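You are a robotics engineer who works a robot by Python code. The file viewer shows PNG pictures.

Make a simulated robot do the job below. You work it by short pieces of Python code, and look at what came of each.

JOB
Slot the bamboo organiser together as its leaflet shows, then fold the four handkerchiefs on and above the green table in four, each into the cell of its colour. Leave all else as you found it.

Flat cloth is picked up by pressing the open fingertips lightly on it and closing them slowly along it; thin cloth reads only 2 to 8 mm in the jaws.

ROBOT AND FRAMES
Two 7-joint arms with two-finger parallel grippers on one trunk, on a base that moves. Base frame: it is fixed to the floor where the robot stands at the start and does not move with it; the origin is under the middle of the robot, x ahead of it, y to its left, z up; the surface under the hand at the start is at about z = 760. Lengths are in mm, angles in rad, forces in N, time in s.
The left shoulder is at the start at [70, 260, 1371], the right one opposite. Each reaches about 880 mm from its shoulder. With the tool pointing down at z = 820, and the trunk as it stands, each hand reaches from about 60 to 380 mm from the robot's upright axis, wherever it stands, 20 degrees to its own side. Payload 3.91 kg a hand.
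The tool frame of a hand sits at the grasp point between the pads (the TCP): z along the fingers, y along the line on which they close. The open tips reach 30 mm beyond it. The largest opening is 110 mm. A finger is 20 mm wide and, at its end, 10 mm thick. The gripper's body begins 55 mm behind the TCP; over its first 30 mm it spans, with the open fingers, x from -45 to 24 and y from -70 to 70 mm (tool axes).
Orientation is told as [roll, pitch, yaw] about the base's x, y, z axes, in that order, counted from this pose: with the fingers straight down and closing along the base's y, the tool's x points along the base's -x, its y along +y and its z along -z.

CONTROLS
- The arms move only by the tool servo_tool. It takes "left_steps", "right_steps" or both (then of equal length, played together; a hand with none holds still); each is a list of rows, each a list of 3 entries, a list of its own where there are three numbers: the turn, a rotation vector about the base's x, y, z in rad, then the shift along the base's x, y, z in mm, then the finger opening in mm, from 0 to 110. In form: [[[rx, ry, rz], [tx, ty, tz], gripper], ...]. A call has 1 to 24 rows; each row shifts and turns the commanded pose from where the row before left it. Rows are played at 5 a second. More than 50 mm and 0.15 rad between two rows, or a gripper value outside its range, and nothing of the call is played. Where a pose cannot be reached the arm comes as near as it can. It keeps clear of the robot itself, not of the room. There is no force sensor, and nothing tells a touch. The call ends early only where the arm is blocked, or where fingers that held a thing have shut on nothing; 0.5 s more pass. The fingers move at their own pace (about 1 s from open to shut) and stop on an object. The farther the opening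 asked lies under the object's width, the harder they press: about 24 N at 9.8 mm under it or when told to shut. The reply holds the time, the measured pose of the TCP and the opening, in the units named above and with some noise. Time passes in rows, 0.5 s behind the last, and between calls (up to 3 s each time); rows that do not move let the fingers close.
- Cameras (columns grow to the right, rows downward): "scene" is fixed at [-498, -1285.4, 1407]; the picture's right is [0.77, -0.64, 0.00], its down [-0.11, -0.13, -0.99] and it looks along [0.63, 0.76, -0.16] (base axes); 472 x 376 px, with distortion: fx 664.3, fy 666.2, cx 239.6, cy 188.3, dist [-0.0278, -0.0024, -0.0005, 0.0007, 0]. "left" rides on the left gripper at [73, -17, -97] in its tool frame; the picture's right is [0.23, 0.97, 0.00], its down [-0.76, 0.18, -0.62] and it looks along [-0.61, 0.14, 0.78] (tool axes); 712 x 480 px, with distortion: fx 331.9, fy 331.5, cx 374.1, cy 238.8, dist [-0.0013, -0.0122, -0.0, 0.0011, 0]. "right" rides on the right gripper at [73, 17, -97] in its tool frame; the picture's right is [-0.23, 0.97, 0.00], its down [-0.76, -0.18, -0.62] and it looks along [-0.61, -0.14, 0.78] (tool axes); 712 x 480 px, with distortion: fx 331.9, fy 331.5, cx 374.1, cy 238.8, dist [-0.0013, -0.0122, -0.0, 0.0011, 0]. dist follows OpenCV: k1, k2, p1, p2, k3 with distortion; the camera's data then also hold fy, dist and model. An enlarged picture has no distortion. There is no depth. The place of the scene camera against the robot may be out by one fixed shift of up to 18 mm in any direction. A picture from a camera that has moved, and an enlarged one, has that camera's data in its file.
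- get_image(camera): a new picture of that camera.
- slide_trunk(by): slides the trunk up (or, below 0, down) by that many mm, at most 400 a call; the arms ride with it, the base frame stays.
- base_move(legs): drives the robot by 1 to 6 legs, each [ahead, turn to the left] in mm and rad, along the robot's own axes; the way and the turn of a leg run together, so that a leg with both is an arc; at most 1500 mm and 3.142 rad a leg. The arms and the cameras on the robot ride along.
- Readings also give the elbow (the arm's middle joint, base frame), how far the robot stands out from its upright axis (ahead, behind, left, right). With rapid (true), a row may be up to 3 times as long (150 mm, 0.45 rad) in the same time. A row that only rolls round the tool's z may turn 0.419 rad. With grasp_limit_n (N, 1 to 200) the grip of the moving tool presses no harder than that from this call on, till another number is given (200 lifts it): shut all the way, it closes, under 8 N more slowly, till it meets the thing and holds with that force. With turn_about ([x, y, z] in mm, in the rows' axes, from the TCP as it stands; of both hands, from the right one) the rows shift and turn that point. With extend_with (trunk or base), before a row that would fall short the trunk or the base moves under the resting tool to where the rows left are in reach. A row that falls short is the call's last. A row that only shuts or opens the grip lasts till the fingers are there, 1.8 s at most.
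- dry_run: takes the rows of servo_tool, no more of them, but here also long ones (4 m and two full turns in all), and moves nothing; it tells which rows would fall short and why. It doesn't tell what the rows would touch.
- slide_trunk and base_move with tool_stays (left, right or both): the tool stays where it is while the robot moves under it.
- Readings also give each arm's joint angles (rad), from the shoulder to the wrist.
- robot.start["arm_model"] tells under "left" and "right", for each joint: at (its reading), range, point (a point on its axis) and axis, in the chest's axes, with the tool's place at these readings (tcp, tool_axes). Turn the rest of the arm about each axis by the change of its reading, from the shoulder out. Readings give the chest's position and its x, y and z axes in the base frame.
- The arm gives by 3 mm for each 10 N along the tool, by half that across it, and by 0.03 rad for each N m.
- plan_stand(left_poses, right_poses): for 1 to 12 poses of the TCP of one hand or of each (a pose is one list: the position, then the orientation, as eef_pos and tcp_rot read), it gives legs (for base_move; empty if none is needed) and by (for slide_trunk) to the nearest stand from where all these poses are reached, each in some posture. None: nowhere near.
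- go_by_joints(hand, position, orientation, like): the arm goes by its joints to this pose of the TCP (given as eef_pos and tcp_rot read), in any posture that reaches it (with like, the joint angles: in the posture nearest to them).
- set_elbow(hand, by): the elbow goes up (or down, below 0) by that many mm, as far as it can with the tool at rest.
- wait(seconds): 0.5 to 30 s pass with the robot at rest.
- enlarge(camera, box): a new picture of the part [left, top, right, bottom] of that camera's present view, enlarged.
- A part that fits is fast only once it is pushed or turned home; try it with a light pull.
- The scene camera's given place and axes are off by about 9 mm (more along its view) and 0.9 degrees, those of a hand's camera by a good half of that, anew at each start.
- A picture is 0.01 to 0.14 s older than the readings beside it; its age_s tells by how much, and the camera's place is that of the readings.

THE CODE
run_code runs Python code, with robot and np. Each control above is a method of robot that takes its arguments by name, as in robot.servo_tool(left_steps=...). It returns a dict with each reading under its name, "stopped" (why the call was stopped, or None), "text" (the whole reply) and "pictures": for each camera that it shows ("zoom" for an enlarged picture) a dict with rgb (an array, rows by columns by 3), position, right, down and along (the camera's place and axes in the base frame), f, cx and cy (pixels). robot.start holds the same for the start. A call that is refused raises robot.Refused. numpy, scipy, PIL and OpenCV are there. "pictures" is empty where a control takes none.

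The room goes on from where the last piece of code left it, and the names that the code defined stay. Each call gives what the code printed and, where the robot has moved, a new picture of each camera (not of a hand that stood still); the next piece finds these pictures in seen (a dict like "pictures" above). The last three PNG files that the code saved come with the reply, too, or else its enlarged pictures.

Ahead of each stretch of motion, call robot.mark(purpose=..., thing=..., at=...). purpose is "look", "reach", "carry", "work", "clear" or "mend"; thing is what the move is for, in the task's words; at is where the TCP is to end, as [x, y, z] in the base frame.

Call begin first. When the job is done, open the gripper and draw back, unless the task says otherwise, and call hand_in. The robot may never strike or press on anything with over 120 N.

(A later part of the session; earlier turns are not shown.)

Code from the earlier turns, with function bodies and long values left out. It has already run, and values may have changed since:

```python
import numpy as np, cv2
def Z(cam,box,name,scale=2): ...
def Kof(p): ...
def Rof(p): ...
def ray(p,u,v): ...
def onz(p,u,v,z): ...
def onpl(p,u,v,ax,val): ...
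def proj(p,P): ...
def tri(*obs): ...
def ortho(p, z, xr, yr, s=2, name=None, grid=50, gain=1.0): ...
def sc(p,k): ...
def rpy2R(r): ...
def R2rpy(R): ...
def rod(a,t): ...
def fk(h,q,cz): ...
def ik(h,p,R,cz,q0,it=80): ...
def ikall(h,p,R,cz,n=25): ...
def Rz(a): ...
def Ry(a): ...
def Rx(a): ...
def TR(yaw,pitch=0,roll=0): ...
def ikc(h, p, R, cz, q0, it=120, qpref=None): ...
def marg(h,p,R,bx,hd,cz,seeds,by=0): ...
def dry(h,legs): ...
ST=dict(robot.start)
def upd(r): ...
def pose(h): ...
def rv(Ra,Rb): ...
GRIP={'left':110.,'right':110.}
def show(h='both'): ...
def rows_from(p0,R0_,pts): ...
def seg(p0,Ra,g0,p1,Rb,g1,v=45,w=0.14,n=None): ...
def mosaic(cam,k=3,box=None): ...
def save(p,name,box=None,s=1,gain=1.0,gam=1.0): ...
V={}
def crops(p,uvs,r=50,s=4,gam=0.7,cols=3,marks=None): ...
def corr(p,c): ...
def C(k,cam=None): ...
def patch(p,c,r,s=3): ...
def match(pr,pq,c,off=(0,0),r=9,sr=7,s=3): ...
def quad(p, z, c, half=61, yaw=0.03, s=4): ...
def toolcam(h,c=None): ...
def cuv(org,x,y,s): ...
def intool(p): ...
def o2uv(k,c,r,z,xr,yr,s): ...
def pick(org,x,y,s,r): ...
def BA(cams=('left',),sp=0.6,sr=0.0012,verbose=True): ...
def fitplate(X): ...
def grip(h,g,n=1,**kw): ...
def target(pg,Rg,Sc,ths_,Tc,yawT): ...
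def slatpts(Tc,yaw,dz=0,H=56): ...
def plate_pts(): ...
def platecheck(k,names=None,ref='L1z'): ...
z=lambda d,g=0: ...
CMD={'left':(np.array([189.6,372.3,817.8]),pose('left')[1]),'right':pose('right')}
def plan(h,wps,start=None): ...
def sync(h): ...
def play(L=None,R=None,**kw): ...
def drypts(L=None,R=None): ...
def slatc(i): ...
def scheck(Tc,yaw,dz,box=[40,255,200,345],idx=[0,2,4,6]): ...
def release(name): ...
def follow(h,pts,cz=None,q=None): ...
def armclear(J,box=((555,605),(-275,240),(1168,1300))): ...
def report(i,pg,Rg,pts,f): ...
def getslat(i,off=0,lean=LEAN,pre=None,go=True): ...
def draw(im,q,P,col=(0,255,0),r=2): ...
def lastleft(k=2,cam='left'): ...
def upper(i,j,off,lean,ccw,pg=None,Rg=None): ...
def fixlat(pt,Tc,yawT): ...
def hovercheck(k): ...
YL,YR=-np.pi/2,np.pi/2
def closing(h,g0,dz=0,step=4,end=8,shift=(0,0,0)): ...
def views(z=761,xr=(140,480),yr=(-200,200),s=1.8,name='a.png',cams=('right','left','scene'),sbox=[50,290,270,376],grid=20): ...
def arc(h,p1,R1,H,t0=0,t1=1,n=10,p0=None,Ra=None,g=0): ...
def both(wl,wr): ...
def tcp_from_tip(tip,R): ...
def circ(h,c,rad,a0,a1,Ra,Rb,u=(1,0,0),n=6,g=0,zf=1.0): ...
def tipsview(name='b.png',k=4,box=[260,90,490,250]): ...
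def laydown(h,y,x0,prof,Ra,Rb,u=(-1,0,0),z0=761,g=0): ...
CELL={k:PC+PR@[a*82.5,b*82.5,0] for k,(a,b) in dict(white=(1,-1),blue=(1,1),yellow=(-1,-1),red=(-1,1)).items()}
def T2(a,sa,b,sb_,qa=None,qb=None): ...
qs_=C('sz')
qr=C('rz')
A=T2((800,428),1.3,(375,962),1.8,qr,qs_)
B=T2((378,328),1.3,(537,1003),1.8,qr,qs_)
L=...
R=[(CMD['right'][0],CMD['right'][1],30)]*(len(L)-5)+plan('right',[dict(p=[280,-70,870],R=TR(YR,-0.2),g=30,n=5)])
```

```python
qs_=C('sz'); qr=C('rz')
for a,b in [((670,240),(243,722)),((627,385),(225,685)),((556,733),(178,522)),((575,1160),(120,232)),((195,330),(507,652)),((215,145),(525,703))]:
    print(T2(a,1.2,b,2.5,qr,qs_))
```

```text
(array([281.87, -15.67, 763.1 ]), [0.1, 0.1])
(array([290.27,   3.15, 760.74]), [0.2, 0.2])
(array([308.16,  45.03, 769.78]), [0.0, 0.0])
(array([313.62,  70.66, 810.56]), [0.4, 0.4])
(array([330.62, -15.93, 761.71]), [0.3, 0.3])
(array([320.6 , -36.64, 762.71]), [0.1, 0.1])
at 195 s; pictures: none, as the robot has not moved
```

```python
print(CELL)
sl=[np.array(ST['left_joint angles'])]; sr=[np.array(ST['right_joint angles'])]
def pairposes(c,th,tilt=0.2,half=45,z=800,lean=0,d=0):
    u=Rz(th)@np.array([0,1,0.]); f=Rz(th)@np.array([1,0,0.])
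    c=np.array([c[0],c[1],0.])+f*d
    RL=Rz(th)@Ry(lean)@TR(YL,-tilt); RR=Rz(th)@Ry(lean)@TR(YR,-tilt)
    return (tcp_from_tip(c+u*half+[0,0,z-30],RL),RL),(tcp_from_tip(c-u*half+[0,0,z-30],RR),RR)
for name,c in CELL.items():
  for th in (0.035,0.035+np.pi/2):
    res=[]
    for hd in np.radians([0,20,35,50,65]):
        for cz in (1396,1300,1200,1120):
            ms=[]
            for d,z in ((65,930),(-65,800),(65,800)):
                (pl,Rl_),(pr,Rr_)=pairposes(c,th,z=z,d=d)
                ms.append(min(marg('left',pl,Rl_,0,hd,cz,sl)[0],marg('right',pr,Rr_,0,hd,cz,sr)[0]))
                if ms[-1]<0: break
            if min(ms)>0: res.append((round(np.degrees(hd)),cz,round(min(ms),2)))
    print(name,round(th,2),res)
```

```text
{'white': array([439.66, 299.23,   0.  ]), 'blue': array([433.89, 464.13,   0.  ]), 'yellow': array([274.76, 293.47,   0.  ]), 'red': array([268.99, 458.37,   0.  ])}
white 0.04 [(20, 1300, 0.18), (20, 1200, 0.23), (20, 1120, 0.23), (35, 1200, 0.18), (35, 1120, 0.25)]
white 1.61 [(35, 1120, 0.09), (50, 1300, 0.1), (50, 1200, 0.08), (50, 1120, 0.08)]
blue 0.04 []
blue 1.61 []
yellow 0.04 [(20, 1396, 0.19), (20, 1300, 0.09), (35, 1396, 0.38), (35, 1300, 0.25), (35, 1200, 0.16), (35, 1120, 0.13), (50, 1396, 0.07), (50, 1300, 0.26)]
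yellow 1.61 [(50, 1396, 0.31), (50, 1300, 0.33), (50, 1200, 0.11), (65, 1396, 0.29), (65, 1300, 0.18), (65, 1200, 0.09), (65, 1120, 0.07)]
red 0.04 [(50, 1300, 0.08), (50, 1200, 0.19), (50, 1120, 0.19)]
red 1.61 [(65, 1300, 0.25), (65, 1200, 0.39), (65, 1120, 0.39)]
at 195 s; pictures: none, as the robot has not moved
```

```python
a=np.radians(23); n_=np.array([np.cos(a),-np.sin(a),0]); A=np.array([290.5,3.8,0])
Rr=TR(YR-a); c=A+8*n_
robot.mark(purpose='reach',thing='red handkerchief',at=[float(c[0]),float(c[1]),787])
R=plan('right',[dict(p=c+[0,-6,815],R=Rr,g=40,v=30),dict(p=c+[0,0,797],n=2),dict(p=c+[0,0,787],n=2)])
r=play(R=R)
cl=closing('right',40,0,step=4,end=8,shift=20*n_)
cl[-1]=(cl[-1][0]+[0,0,3],cl[-1][1],0.)
cl[-2]=(cl[-2][0]+[0,0,1],cl[-2][1],cl[-2][2])
r=play(R=cl+[cl[-1]])
save(mosaic('right',4,[260,90,490,250]),'a.png',gam=0.7)
save(mosaic('scene',6,[120,290,210,365]),'b.png',gam=0.7,s=2)
```

```text
right err [0.04 0.23 4.5 ] [-0.0063 -0.0071 -0.0004]
right [297.9   0.9 791.5] [-0.009  0.003  1.169] w 40.4 q [ 0.9  -0.06 -2.    1.41 -1.09 -0.61  1.87] elb [356.0, -209.0, 1152.0] cz 1396.6 t 196.7
right err [-0.57  0.74  1.9 ] [-0.0018  0.0008  0.0016]
right [315.7  -6.4 791.9] [0.    0.002 1.171] w 2.3 q [ 0.92 -0.04 -1.99  1.4  -1.07 -0.58  1.82] elb [362.0, -219.0, 1157.0] cz 1396.1 t 198.9
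at 199 s; pictures: scene, right, a.png, b.png
```

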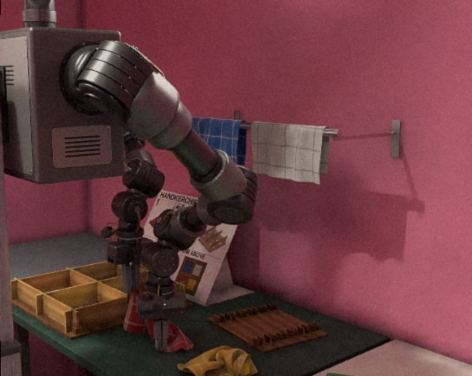

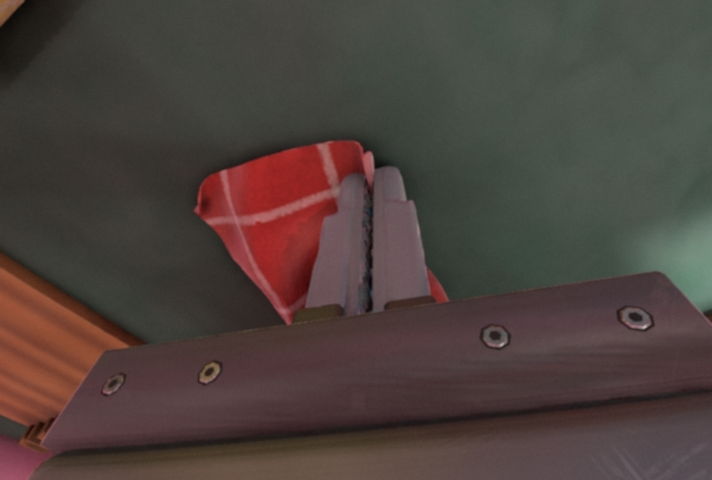

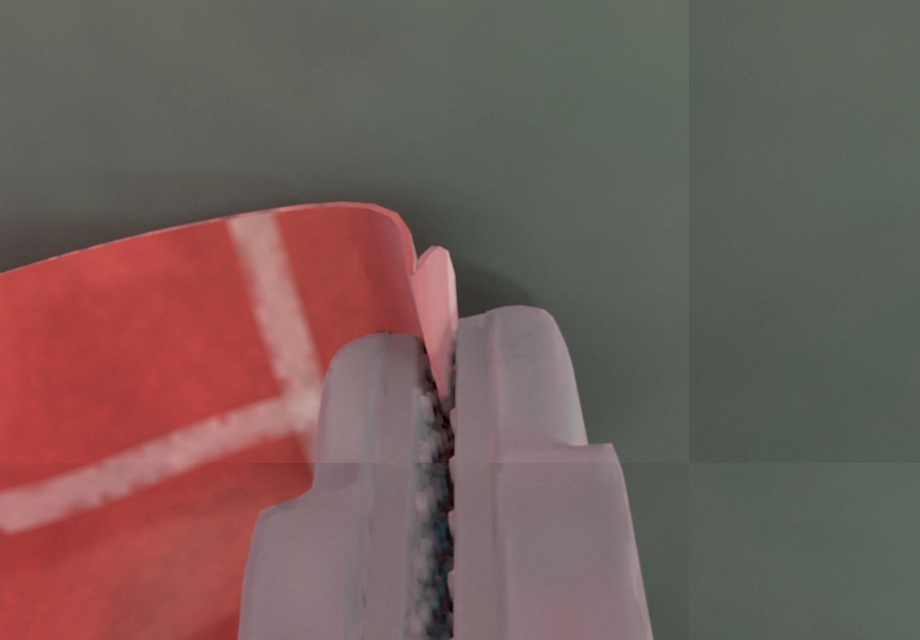

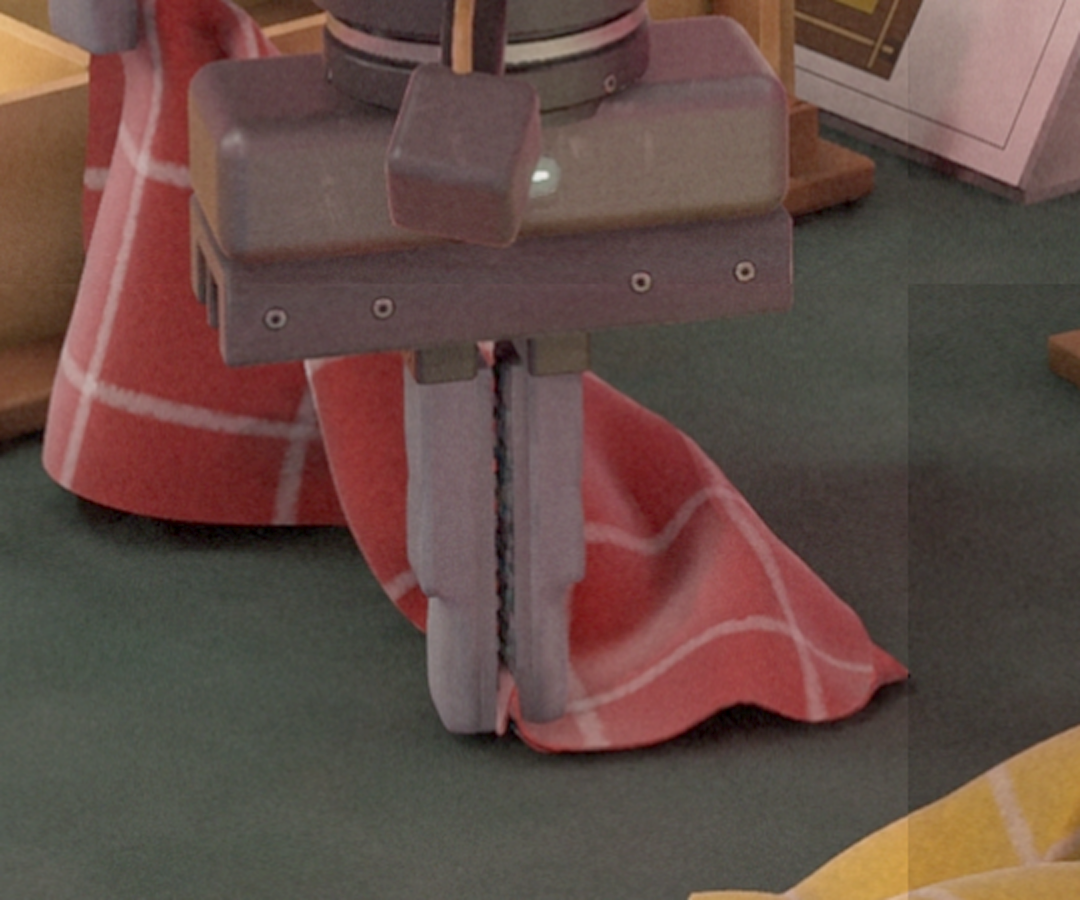

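```python
def pair(c,th,half,zl,zr=None,tilt=0.0,lean=0.0,dl=0,dr=0,g=0):
    """tips at c +- half along Rz(th)*y ; lean about the pair's y"""
    zr=zl if zr is None else zr
    u=Rz(th)@np.array([0,1,0.]); f=Rz(th)@np.array([1,0,0.]); c=np.array([c[0],c[1],0.])
    RL=Rz(th)@Ry(lean)@TR(YL,-tilt); RR=Rz(th)@Ry(lean)@TR(YR,-tilt)
    return (tcp_from_tip(c+u*half+f*dl+[0,0,zl],RL),RL,g),(tcp_from_tip(c-u*half+f*dr+[0,0,zr],RR),RR,g)
prof=[(0,135),(3,120),(14,109),(30,99),(48,85),(66,69),(84,52),(102,35),(118,20),(130,10)]
for thd,cen in ((-65,(325,30)),(65,(325,30)),(-75,(325,30)),(75,(325,30))):
    th=np.radians(thd)
    L=[];R=[]
    l,r_=pair(cen,th/2,95,905); L.append(l);R.append(r_)
    for i,(d,h) in enumerate(prof):
        l,r_=pair(cen,th,102,761+h,lean=-0.25*(i+1)/len(prof),dl=82-d,dr=82-d); L.append(l);R.append(r_)
    print(thd); drypts(L,R)
    for h,P in (('left',L),('right',R)):
        o=follow(h,P); print(h,[ (np.round(x[0],1).tolist(),x[1]) for x in (o[1],o[-1])], np.round(o[1][2][3]),np.round(o[-1][2][3]))
```

```text
-65
DRY: right hand would fall short: row 2, 3, 4, 5, 6, 7, 8, 9, 10, 11 (row 2: joint 5, 7 at its end (1 is at the shoulder); short by 13.0 mm and 0.192 rad; another posture of the arm reaches the last pose; with extend_with the robot looks for a place from which the rows are in reach)
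left [([1.4, -0.1, -2.2, 1.5, -0.9, -0.1, 0.5], True), ([1.2, 0.3, -2.4, 1.6, -0.4, -0.4, 0.1], True)] [ 438.  195. 1329.] [ 404.  341. 1235.]
right [([1.0, 0.2, -1.8, 2.1, -1.5, -0.6, 3.0], False), ([0.7, -0.4, -2.1, 1.3, -1.5, -0.7, 3.0], False)] [ 392. -304. 1200.] [ 291. -100. 1132.]
65
DRY: left hand would fall short: row 2, 3, 4, 5, 6, 7, 8, 9, 10, 11 (row 2: joint 5, 7 at its end (1 is at the shoulder); short by 9.0 mm and 0.14 rad; another posture of the arm reaches the last pose; with extend_with the robot looks for a place from which the rows are in reach)
left [([1.1, 0.3, -1.9, 2.2, -1.5, -0.7, 3.0], False), ([0.8, -0.2, -2.1, 1.5, -1.5, -0.8, 3.0], False)] [ 384.  359. 1207.] [ 311.  164. 1119.]
right [([1.3, -0.2, -2.0, 1.3, -1.1, -0.1, 0.4], True), ([1.1, 0.2, -2.2, 1.5, -0.5, -0.5, 0.1], True)] [ 421. -151. 1301.] [ 399. -305. 1212.]
-75
DRY: right hand would fall short: row 2, 3, 4, 5, 6, 7, 8, 9, 10, 11 (row 2: joint 5, 7 at its end (1 is at the shoulder); short by 24.0 mm and 0.419 rad; another posture of the arm reaches the last pose; with extend_with the robot looks for a place from which the rows are in reach)
left [([1.4, -0.2, -2.2, 1.4, -0.9, -0.1, 0.3], True), ([1.2, 0.2, -2.4, 1.5, -0.4, -0.3, -0.1], True)] [ 433.  174. 1331.] [ 409.  325. 1239.]
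right [([0.9, 0.3, -1.7, 2.1, -1.5, -0.6, 3.0], False), ([0.7, -0.4, -2.0, 1.1, -1.5, -0.7, 3.0], False)] [ 365. -327. 1167.] [ 277.  -92. 1126.]
75
DRY: left hand would fall short: row 2, 3, 4, 5, 6, 7, 8, 9, 10, 11 (row 2: joint 5, 7 at its end (1 is at the shoulder); short by 22.0 mm and 0.401 rad; another posture of the arm reaches the last pose; with extend_with the robot looks for a place from which the rows are in reach)
left [([0.9, 0.4, -1.7, 2.2, -1.5, -0.7, 3.0], False), ([0.7, -0.2, -1.9, 1.3, -1.5, -0.8, 3.0], False)] [ 354.  384. 1177.] [ 298.  162. 1109.]
right [([1.4, -0.3, -2.1, 1.2, -1.1, -0.0, 0.2], True), ([1.1, 0.1, -2.3, 1.5, -0.5, -0.3, -0.1], True)] [ 414. -128. 1305.] [ 404. -288. 1219.]
at 199 s; pictures: scene
```

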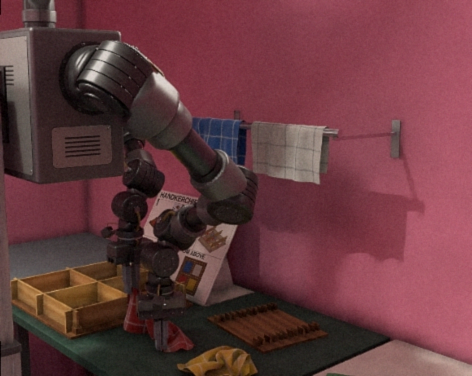

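```python
for thd,cen in ((-45,(325,30)),(45,(325,30)),(-50,(335,30)),(50,(335,30))):
    th=np.radians(thd)
    L=[];R=[]
    l,r_=pair(cen,th/2,95,905); L.append(l);R.append(r_)
    for i,(d,h) in enumerate(prof):
        if i%3: continue
        l,r_=pair(cen,th,102,761+h,lean=-0.25*(i+1)/len(prof),dl=82-d,dr=82-d); L.append(l);R.append(r_)
    th2=th-np.sign(th)*np.pi/2
    l,r_=pair(cen,0,80,820,tilt=0.1); L.append(l);R.append(r_)
    l,r_=pair(cen,th2,44,761,tilt=0.2); L.append(l);R.append(r_)
    l,r_=pair(cen,th2,44,900,tilt=0.2); L.append(l);R.append(r_)
    l,r_=pair(cen,0,44,900,tilt=0.2); L.append(l);R.append(r_)
    print(thd); drypts(L,R)
    for h,P in (('left',L),('right',R)):
        o=follow(h,P); print(h,[ (np.round(x[0],1).tolist(),x[1]) for x in (o[1],o[4],o[6])], np.round(o[1][2][3]),np.round(o[6][2][3]))
```

```text
-45
DRY: every row is in reach
left [([1.4, 0.0, -2.2, 1.6, -1.0, -0.1, 0.8], True), ([1.1, 0.3, -2.4, 1.7, -0.4, -0.7, 0.4], True), ([0.8, 0.3, -2.0, 1.7, -0.8, -0.9, 2.0], True)] [ 442.  241. 1326.] [ 337.  329. 1135.]
right [([1.1, 0.2, -1.9, 2.0, -1.4, -0.6, 2.7], True), ([0.8, -0.3, -2.2, 1.5, -1.4, -0.8, 2.8], True), ([1.1, -0.1, -2.4, 1.3, -0.6, -0.1, 0.7], True)] [ 407. -303. 1227.] [ 402. -204. 1221.]
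45
DRY: every row is in reach
left [([1.3, 0.3, -2.2, 2.1, -1.2, -0.6, 2.6], True), ([0.9, -0.2, -2.4, 1.7, -1.4, -0.8, 3.0], True), ([1.2, -0.0, -2.5, 1.5, -0.5, -0.1, 0.7], True)] [ 422.  343. 1281.] [ 417.  234. 1245.]
right [([1.3, -0.1, -2.0, 1.4, -1.1, -0.2, 0.7], True), ([1.0, 0.2, -2.2, 1.7, -0.6, -0.7, 0.4], True), ([0.7, 0.1, -1.8, 1.6, -0.9, -0.9, 1.9], True)] [ 430. -200. 1293.] [ 315. -283. 1107.]
-50
DRY: right hand would fall short: row 5 (row 5: the arm would meet the robot's body; short by 11.0 mm and 0.017 rad; another posture of the arm reaches the last pose; with extend_with the robot looks for a place from which the rows are in reach)
left [([1.4, -0.0, -2.2, 1.5, -0.9, -0.1, 0.7], True), ([1.2, 0.3, -2.4, 1.7, -0.4, -0.6, 0.3], True), ([0.9, 0.3, -2.0, 1.7, -0.7, -0.8, 1.9], True)] [ 442.  228. 1328.] [ 343.  333. 1143.]
right [([1.1, 0.2, -1.9, 2.0, -1.5, -0.6, 2.8], True), ([0.8, -0.3, -2.2, 1.4, -1.4, -0.8, 2.9], True), ([1.1, -0.1, -2.3, 1.3, -0.6, -0.1, 0.7], True)] [ 406. -302. 1224.] [ 402. -213. 1219.]
50
DRY: every row is in reach
left [([1.3, 0.3, -2.1, 2.1, -1.2, -0.6, 2.7], True), ([0.9, -0.2, -2.3, 1.6, -1.3, -0.7, 3.0], True), ([1.2, 0.0, -2.5, 1.5, -0.5, -0.1, 0.8], True)] [ 422.  341. 1279.] [ 417.  242. 1244.]
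right [([1.3, -0.1, -2.0, 1.3, -1.1, -0.1, 0.6], True), ([1.1, 0.2, -2.2, 1.6, -0.6, -0.6, 0.3], True), ([0.8, 0.2, -1.8, 1.6, -0.9, -0.9, 1.8], True)] [ 429. -185. 1297.] [ 324. -287. 1115.]
at 199 s; pictures: scene
```

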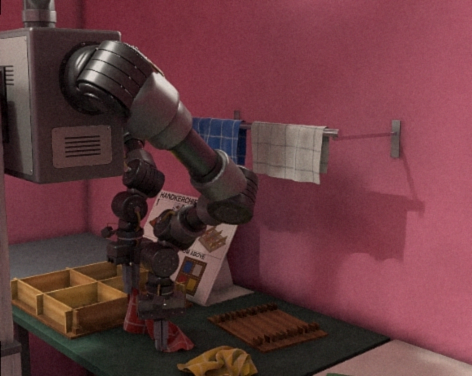

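```python
cen=np.array([315,42.]); th=np.radians(-45)
l1,r1=pair([345,40],th*0.55,92,890,835)
l2,r2=pair(cen,th,101,906,893,dl=82,dr=82)
L=plan('left',[dict(p=l1[0],R=l1[1],n=4),dict(p=l2[0],R=l2[1],n=5)])
R=plan('right',[dict(p=r1[0],R=r1[1],n=4),dict(p=r2[0],R=r2[1],n=5)])
print([round(np.linalg.norm(a[0]-b[0])) for a,b in zip(L,R)])
drypts(L,R)
robot.mark(purpose='work',thing='red handkerchief',at=[float(x) for x in l2[0]])
r=play(L,R)
V['s']=mosaic('scene',5,[90,230,260,376]); save(V['s'],'a.png',gam=0.7,s=1.3); tipsview('b.png',3,[220,40,520,300])
```

```text
[179, 181, 185, 192, 191, 192, 194, 198, 202]
DRY: every row is in reach
left err [-0.4  -0.24  0.9 ] [0.0014 0.0014 0.0072]
left [444.   55.2 936.9] [-0.002  0.    -2.349] w 10.9 q [ 1.46  0.03 -2.17  1.62 -0.98 -0.14  0.8 ] elb [445.0, 247.0, 1337.0] cz 1396.6 t 201.5
right err [-0.26 -0.1   0.9 ] [-0.0035  0.0035 -0.0004]
right [301.3 -87.5 923.9] [0.    0.005 0.785] w 2.3 q [ 1.23  0.12 -2.05  2.05 -1.26 -0.52  2.71] elb [423.0, -278.0, 1258.0] cz 1396.6 t 201.5
at 203 s; pictures: scene, right, left, a.png, b.png
```

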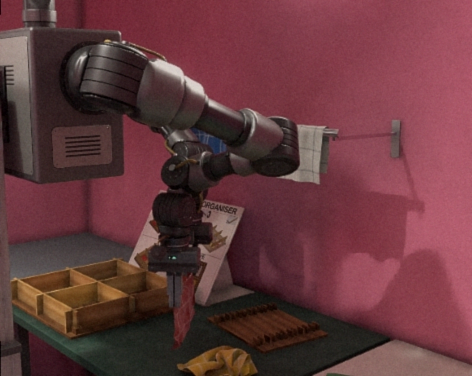

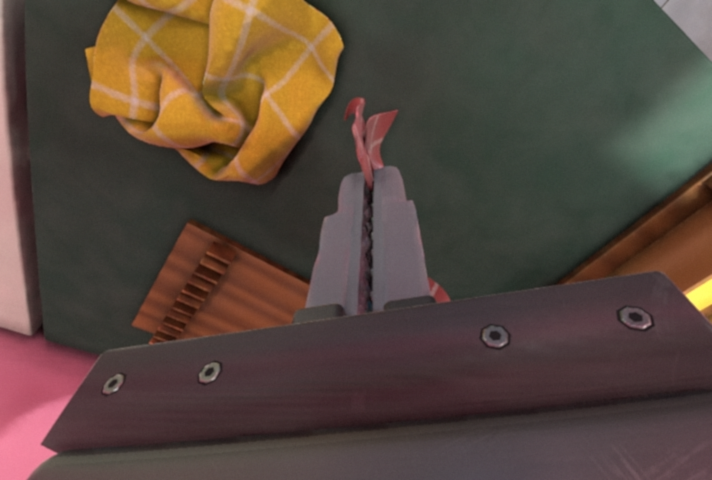

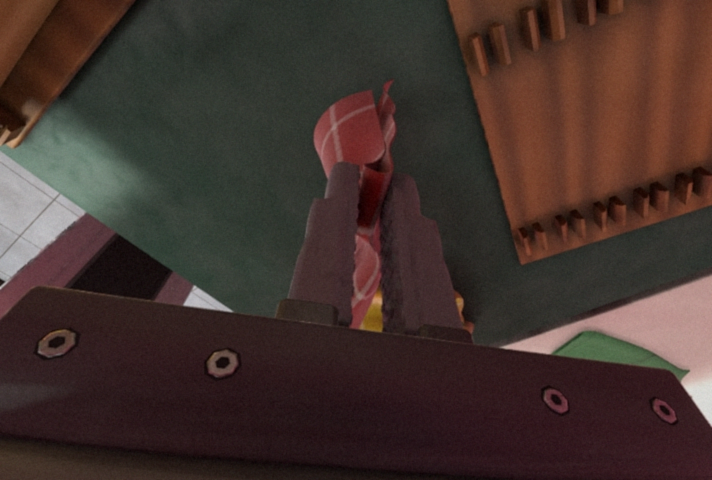

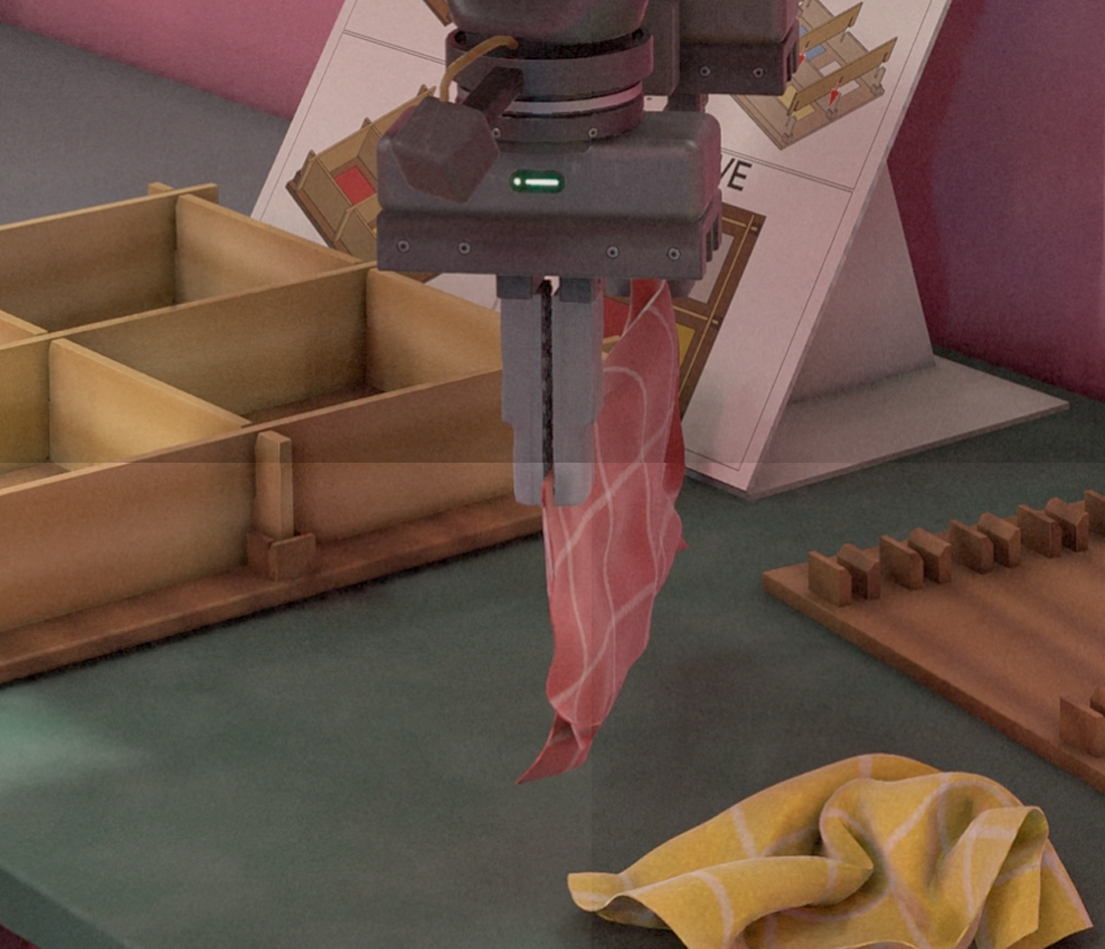

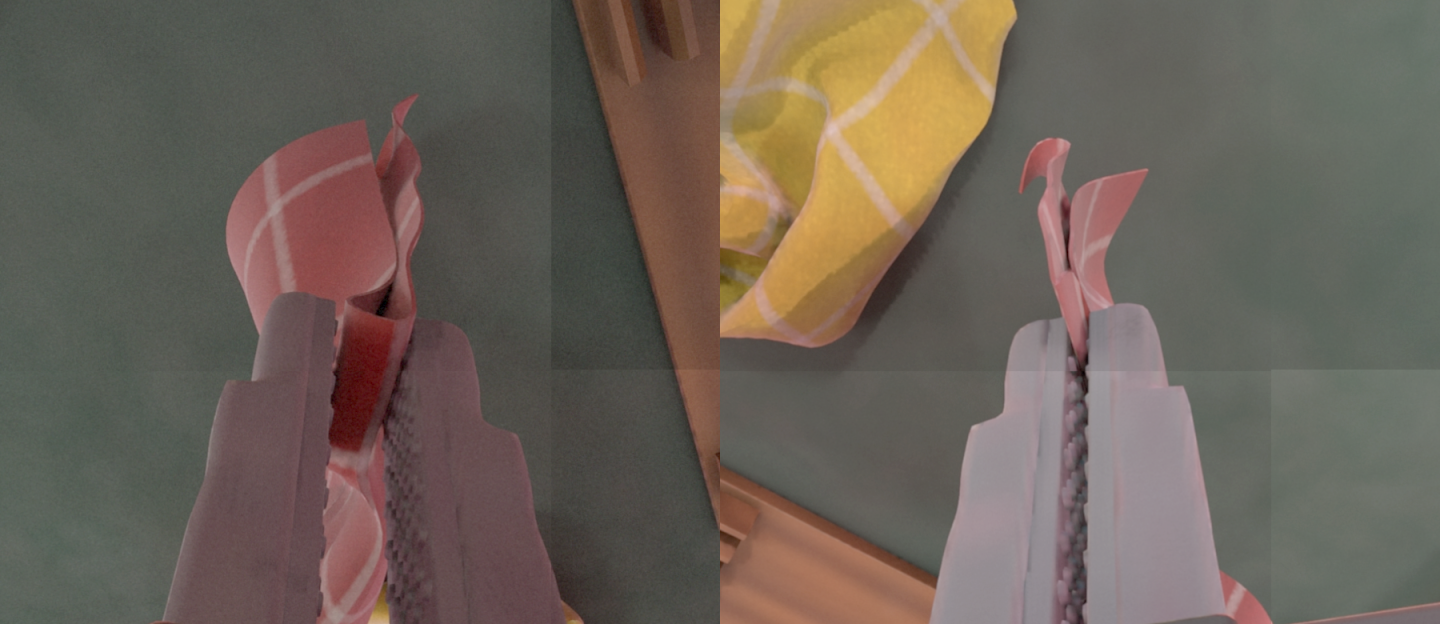

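```python
def laypair(cen,th,half,d0=82,prof=prof,short=(0,0),lean=-0.25,tilt=0.0,z0=761,sgn=1):
    L=[];R=[];n=len(prof)
    for i,(d,h) in enumerate(prof):
        k=min(1,max(0,(prof[1][1]-h)/(prof[1][1]-prof[-1][1])))
        l,r_=pair(cen,th,half,z0+h-short[0]*(1-k),z0+h-short[1]*(1-k),tilt=tilt,lean=sgn*lean*(i+1)/n,dl=sgn*(d0-d+short[0]*k),dr=sgn*(d0-d+short[1]*k))
        L.append(l);R.append(r_)
    return L,R
L,R=laypair(cen,th,103.5,short=(0,12))
print(L[-1][0],R[-1][0],L[-1][1][:,2]); drypts(L,R)
r=play(L,R)
views(z=763,xr=(160,480),yr=(-140,200),s=1.8)
```

```text
[349.   154.37 800.07] [211.11  -0.48 800.07] [ 0.17 -0.17 -0.97]
DRY: right hand would fall short: row 10 (row 10: the arm would meet the robot's body; short by 7.0 mm and 0.017 rad; another posture of the arm reaches the last pose; with extend_with the robot looks for a place from which the rows are in reach)
left err [-1.2  -1.37  0.93] [ 0.     -0.      0.0002]
left [347.8 153.  801. ] [ 0.25   0.    -2.356] w 8.6 q [ 0.99  0.47 -2.14  1.76 -0.49 -0.73  0.2 ] elb [353.0, 407.0, 1191.0] cz 1397.1 t 205.8
right err [ 3.89 -4.42  5.53] [ 0.0106  0.0177 -0.0014]
right [215.   -4.9 805.6] [-0.23   0.005  0.784] w 2.3 q [ 0.86 -0.31 -2.25  1.51 -1.39 -0.73  2.87] elb [324.0, -122.0, 1151.0] cz 1397.1 t 205.8
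at 206 s; pictures: scene, right, left, a.png
```

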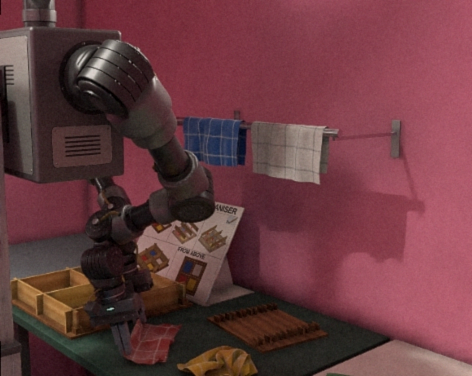

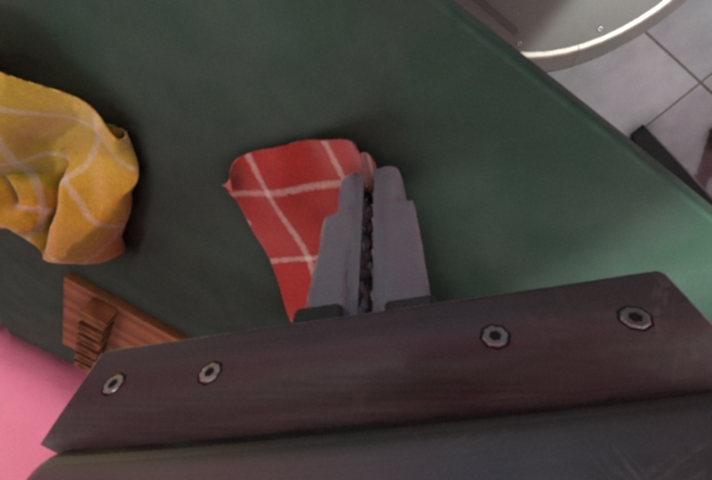

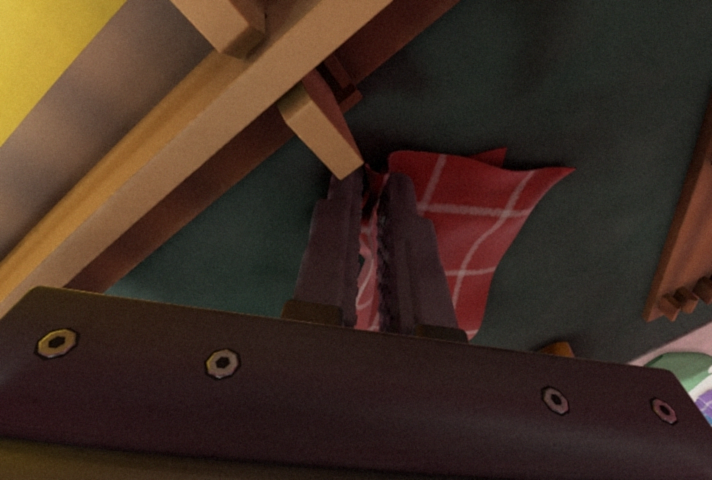

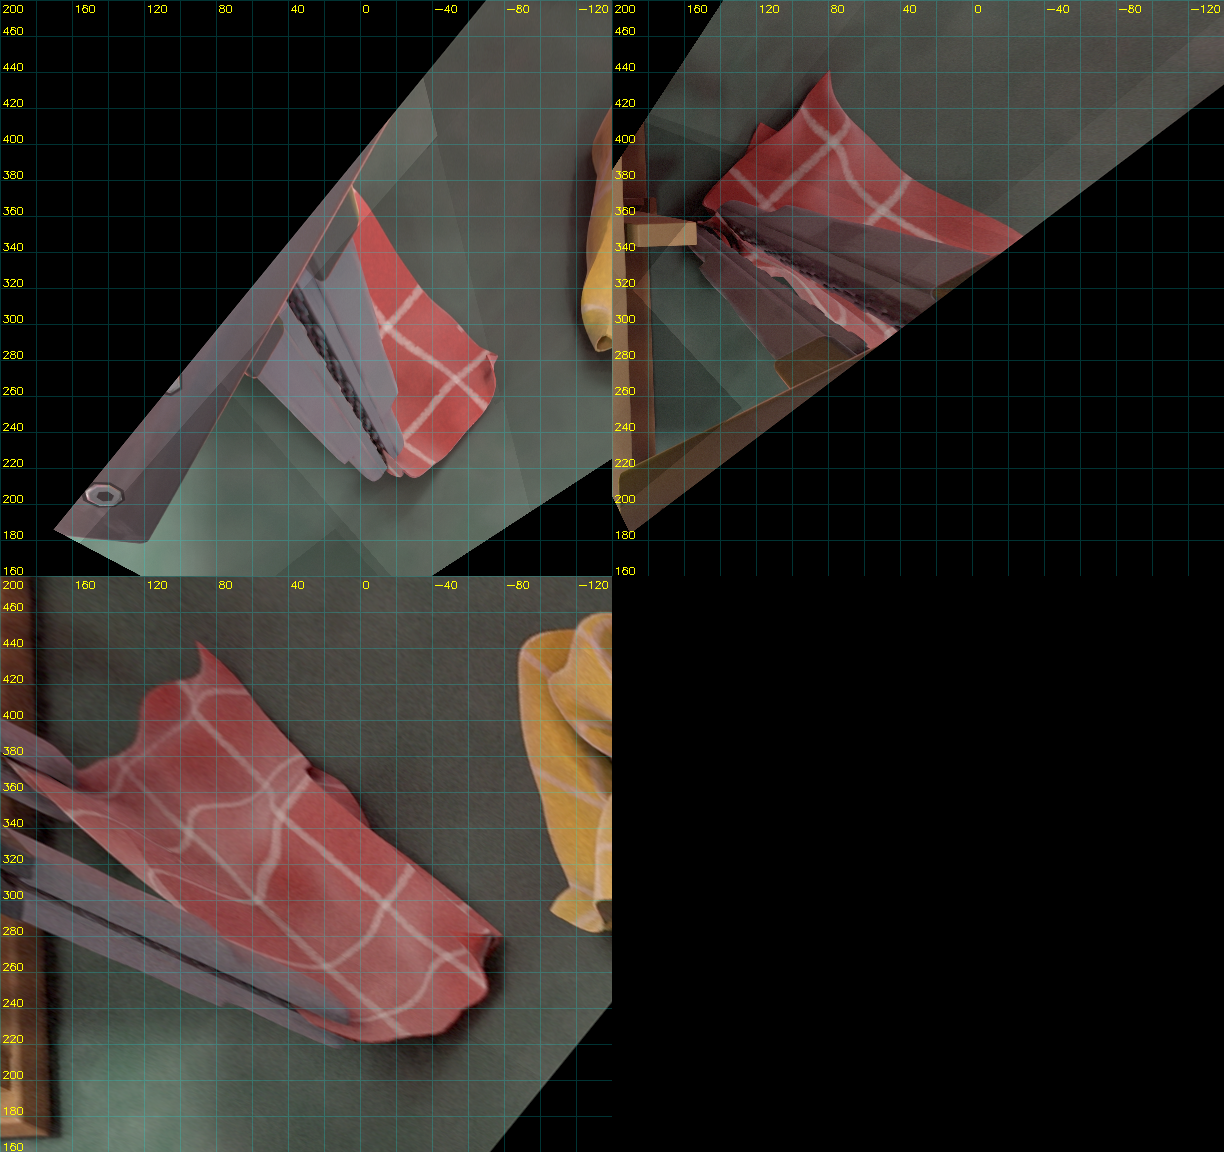

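```python
print(ST['text'][:600])
V['lz']=mosaic('left',5,[330,120,600,345]); save(V['lz'],'a.png',gam=0.55,s=0.9)
V['sz']=mosaic('scene',6,[110,305,195,375]); save(V['sz'],'b.png',gam=0.6,s=2.4)
V['rz']=mosaic('right',5,[210,120,400,330]); save(V['rz'],'c.png',gam=0.7,s=0.9)
```

```text
t: 205.8
left_eef_pos: [347.8, 153.0, 801.0]
left_tcp_rot: [0.25, 0.0, -2.356]
left_width: 8.6
left_joint angles: [0.99, 0.466, -2.14, 1.763, -0.494, -0.728, 0.204]
left_elbow: [353.0, 407.0, 1191.0]
right_eef_pos: [215.0, -4.9, 805.6]
right_tcp_rot: [-0.23, 0.005, 0.784]
right_width: 2.3
right_joint angles: [0.857, -0.309, -2.251, 1.515, -1.391, -0.728, 2.871]
right_elbow: [324.0, -122.0, 1151.0]
right hand out of reach, approached as far as the arm can: row 10 (row 10: the arm would meet the robot's body; short by 7.0 mm and 0.017 rad)
left joints allow a turn about the tool's z of: [3.491,
at 206 s; pictures: a.png, b.png, c.png
```

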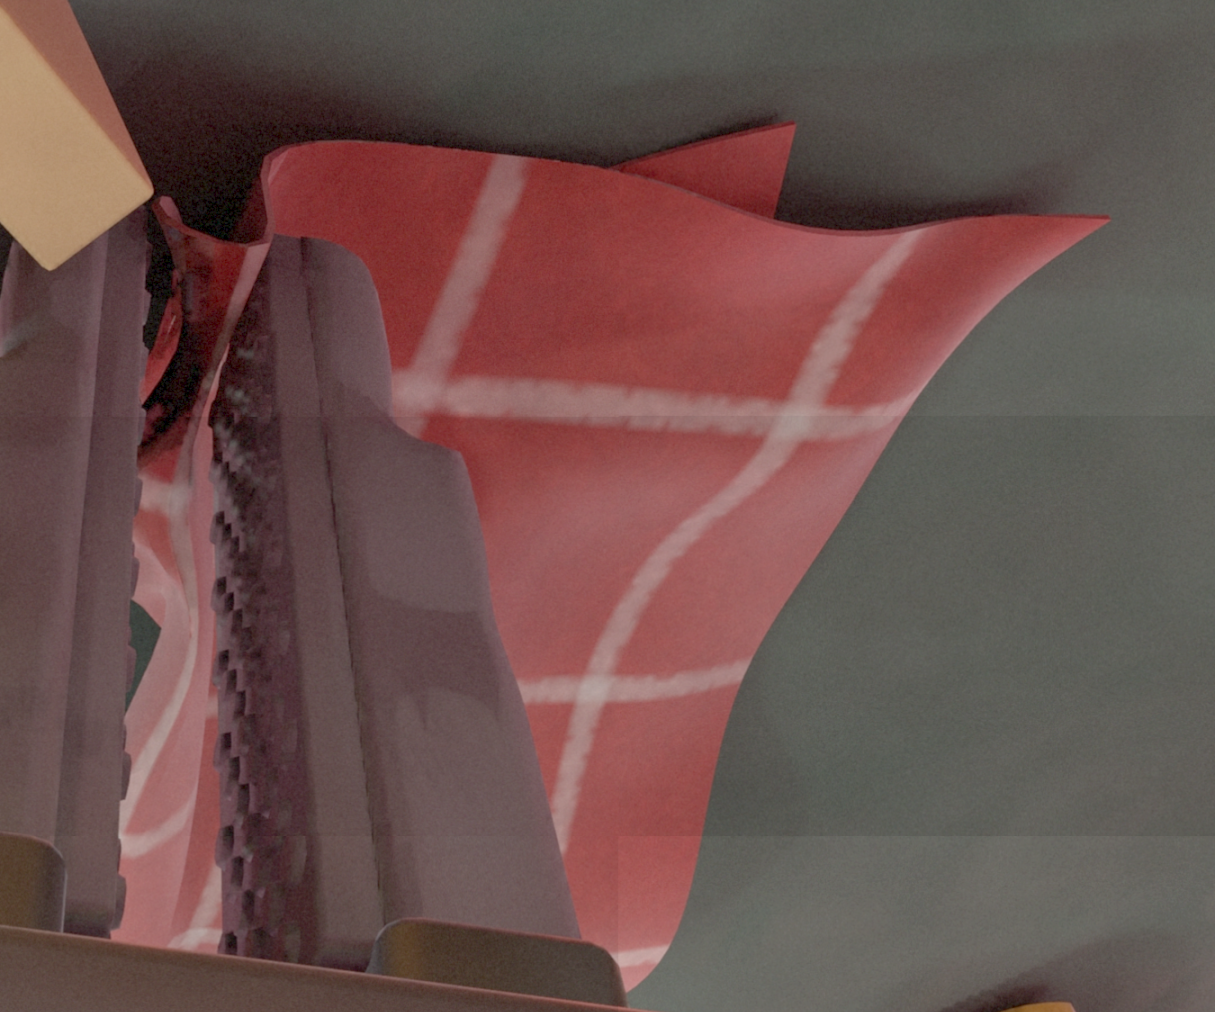

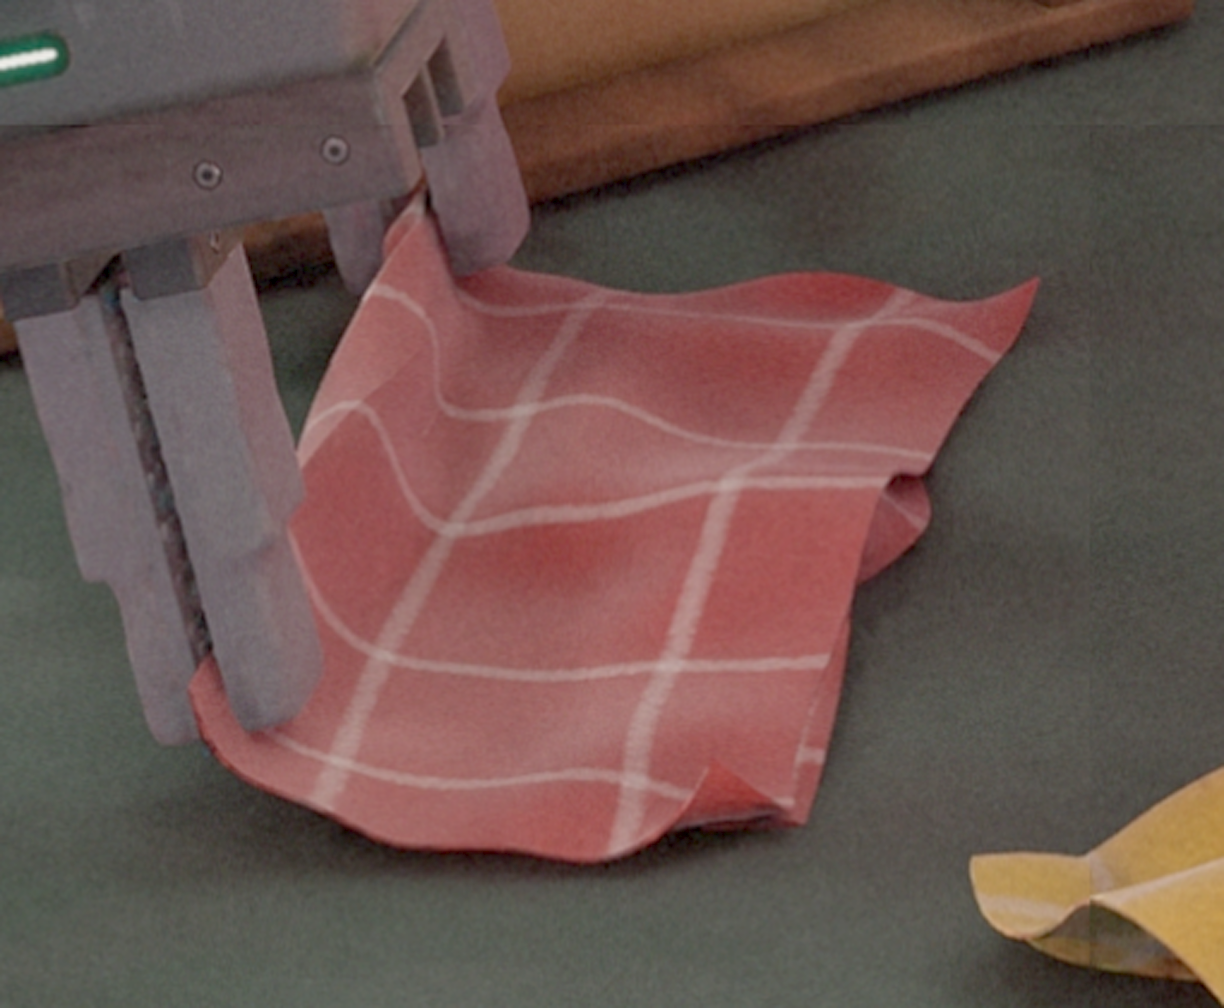

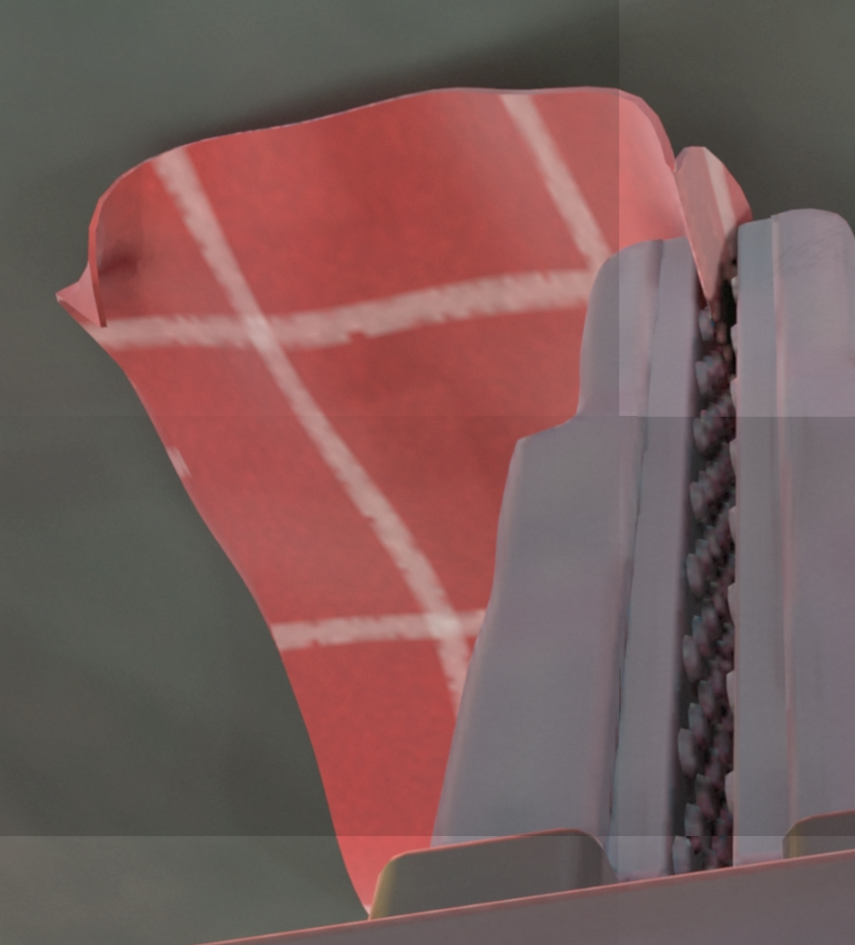

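```python
def dry(L=None,R=None):
    P={h:x for h,x in (('left',L),('right',R)) if x}
    n=max(len(x) for x in P.values()); st=int(np.ceil(n/24)); rows={}
    for h,x in P.items():
        x=x+[x[-1]]*(n-len(x)); x=x[::-1][::st][::-1]; rows[h+'_steps']=rows_from(*CMD[h],x)
    t=robot.dry_run(**rows)['text']
    if 'every row is in reach' not in t: raise RuntimeError(t)
p,Rm=pose('right'); CMD['right']=(p-np.array([0,0,0.9]),Rm)
cen=np.array([335,32.])
l1,r1=pair(cen,th,104,850,845,dl=-50,dr=-45)
l2,r2=pair(cen,th,104.5,912,905,dl=-62,dr=-62)
L=plan('left',[dict(p=l1[0],R=l1[1],n=3),dict(p=l2[0],R=l2[1],n=2)])
R=plan('right',[dict(p=r1[0],R=r1[1],n=3),dict(p=r2[0],R=r2[1],n=2)])
print([round(np.linalg.norm(a[0]+30*a[1][:,2]-b[0]-30*b[1][:,2])) for a,b in zip(L,R)],l2[0],r2[0])
dry(L,R)
robot.mark(purpose='mend',thing='red handkerchief',at=[float(x) for x in l2[0]])
r=play(L,R)
V['s']=mosaic('scene',5,[70,230,240,376]); save(V['s'],'a.png',gam=0.7,s=1.3); tipsview('b.png',3,[220,40,520,300])
```

```text
[208, 208, 208, 209, 209] [365.05 149.73 942.  ] [217.27   1.95 935.  ]
Traceback (most recent call last):
  File "code111", line 15, in <module>
    dry(L,R)
    ~~~^^^^^
  File "code111", line 7, in dry
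    if 'every row is in reach' not in t: raise RuntimeError(t)
                                         ^^^^^^^^^^^^^^^^^^^^^
RuntimeError: right hand would fall short: row 5 (row 5: joint 5, 7 at its end (1 is at the shoulder); short by 21.0 mm and 0.0 rad; the last pose is in reach with the trunk moved by -50.0 mm; with extend_with the robot looks for a place from which the rows are in reach)
at 206 s; pictures: scene
```

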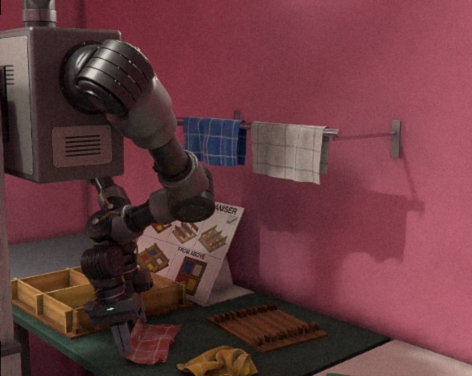

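```python
for thd,cen in ((-42,(332,32)),(-40,(332,30)),(-38,(332,28)),(-35,(332,25))):
    th=np.radians(thd); cen=np.array(cen,float)
    l1,r1=pair(cen,th,104,850,845,dl=-48,dr=-42)
    l2,r2=pair(cen,th,104.5,908,903,dl=-56,dr=-56)
    L=plan('left',[dict(p=l1[0],R=l1[1],n=3),dict(p=l2[0],R=l2[1],n=2)])
    R=plan('right',[dict(p=r1[0],R=r1[1],n=3),dict(p=r2[0],R=r2[1],n=2)])
    L2,R2=laypair(cen,th,104.5,d0=56,short=(0,5),sgn=-1)
    try: dry(L+L2,R+R2); print('ok',thd); break
    except RuntimeError as e: print(thd,e)
else: raise SystemExit
print([round(np.linalg.norm(a[0]+30*a[1][:,2]-b[0]-30*b[1][:,2])) for a,b in zip(L,R)],l2[0],r2[0],L2[-1][0],R2[-1][0])
robot.mark(purpose='mend',thing='red handkerchief',at=[float(x) for x in l2[0]])
r=play(L,R)
V['s']=mosaic('scene',5,[70,230,240,376]); save(V['s'],'a.png',gam=0.7,s=1.3); tipsview('b.png',3,[220,40,520,300])
```

```text
-42 right hand would fall short: row 5 (row 5: joint 5, 7 at its end (1 is at the shoulder); short by 6.0 mm and 0.0 rad; another posture of the arm reaches the last pose; with extend_with the robot looks for a place from which the rows are in reach)
ok -40
[208, 208, 208, 209, 209] [356.27 146.05 938.  ] [221.93 -14.06 933.  ] [461.54  57.71 800.07] [323.37 -99.17 800.07]
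left err [-0.57  0.25  0.4 ] [0.0026 0.0031 0.0039]
left [355.7 146.3 938.4] [-0.004  0.    -2.265] w 8.6 q [ 1.29  0.34 -1.99  2.03 -1.22 -0.46  0.97] elb [419.0, 358.0, 1284.0] cz 1396.6 t 208.1
right err [-0.23  0.96  0.8 ] [-0.0013 -0.0015  0.0003]
right [221.7 -13.1 933.8] [-0.002  0.     0.873] w 2.3 q [ 1.13 -0.18 -2.03  2.06 -1.46 -0.55  3.01] elb [397.0, -164.0, 1229.0] cz 1396.6 t 208.1
at 209 s; pictures: scene, right, left, a.png, b.png
```

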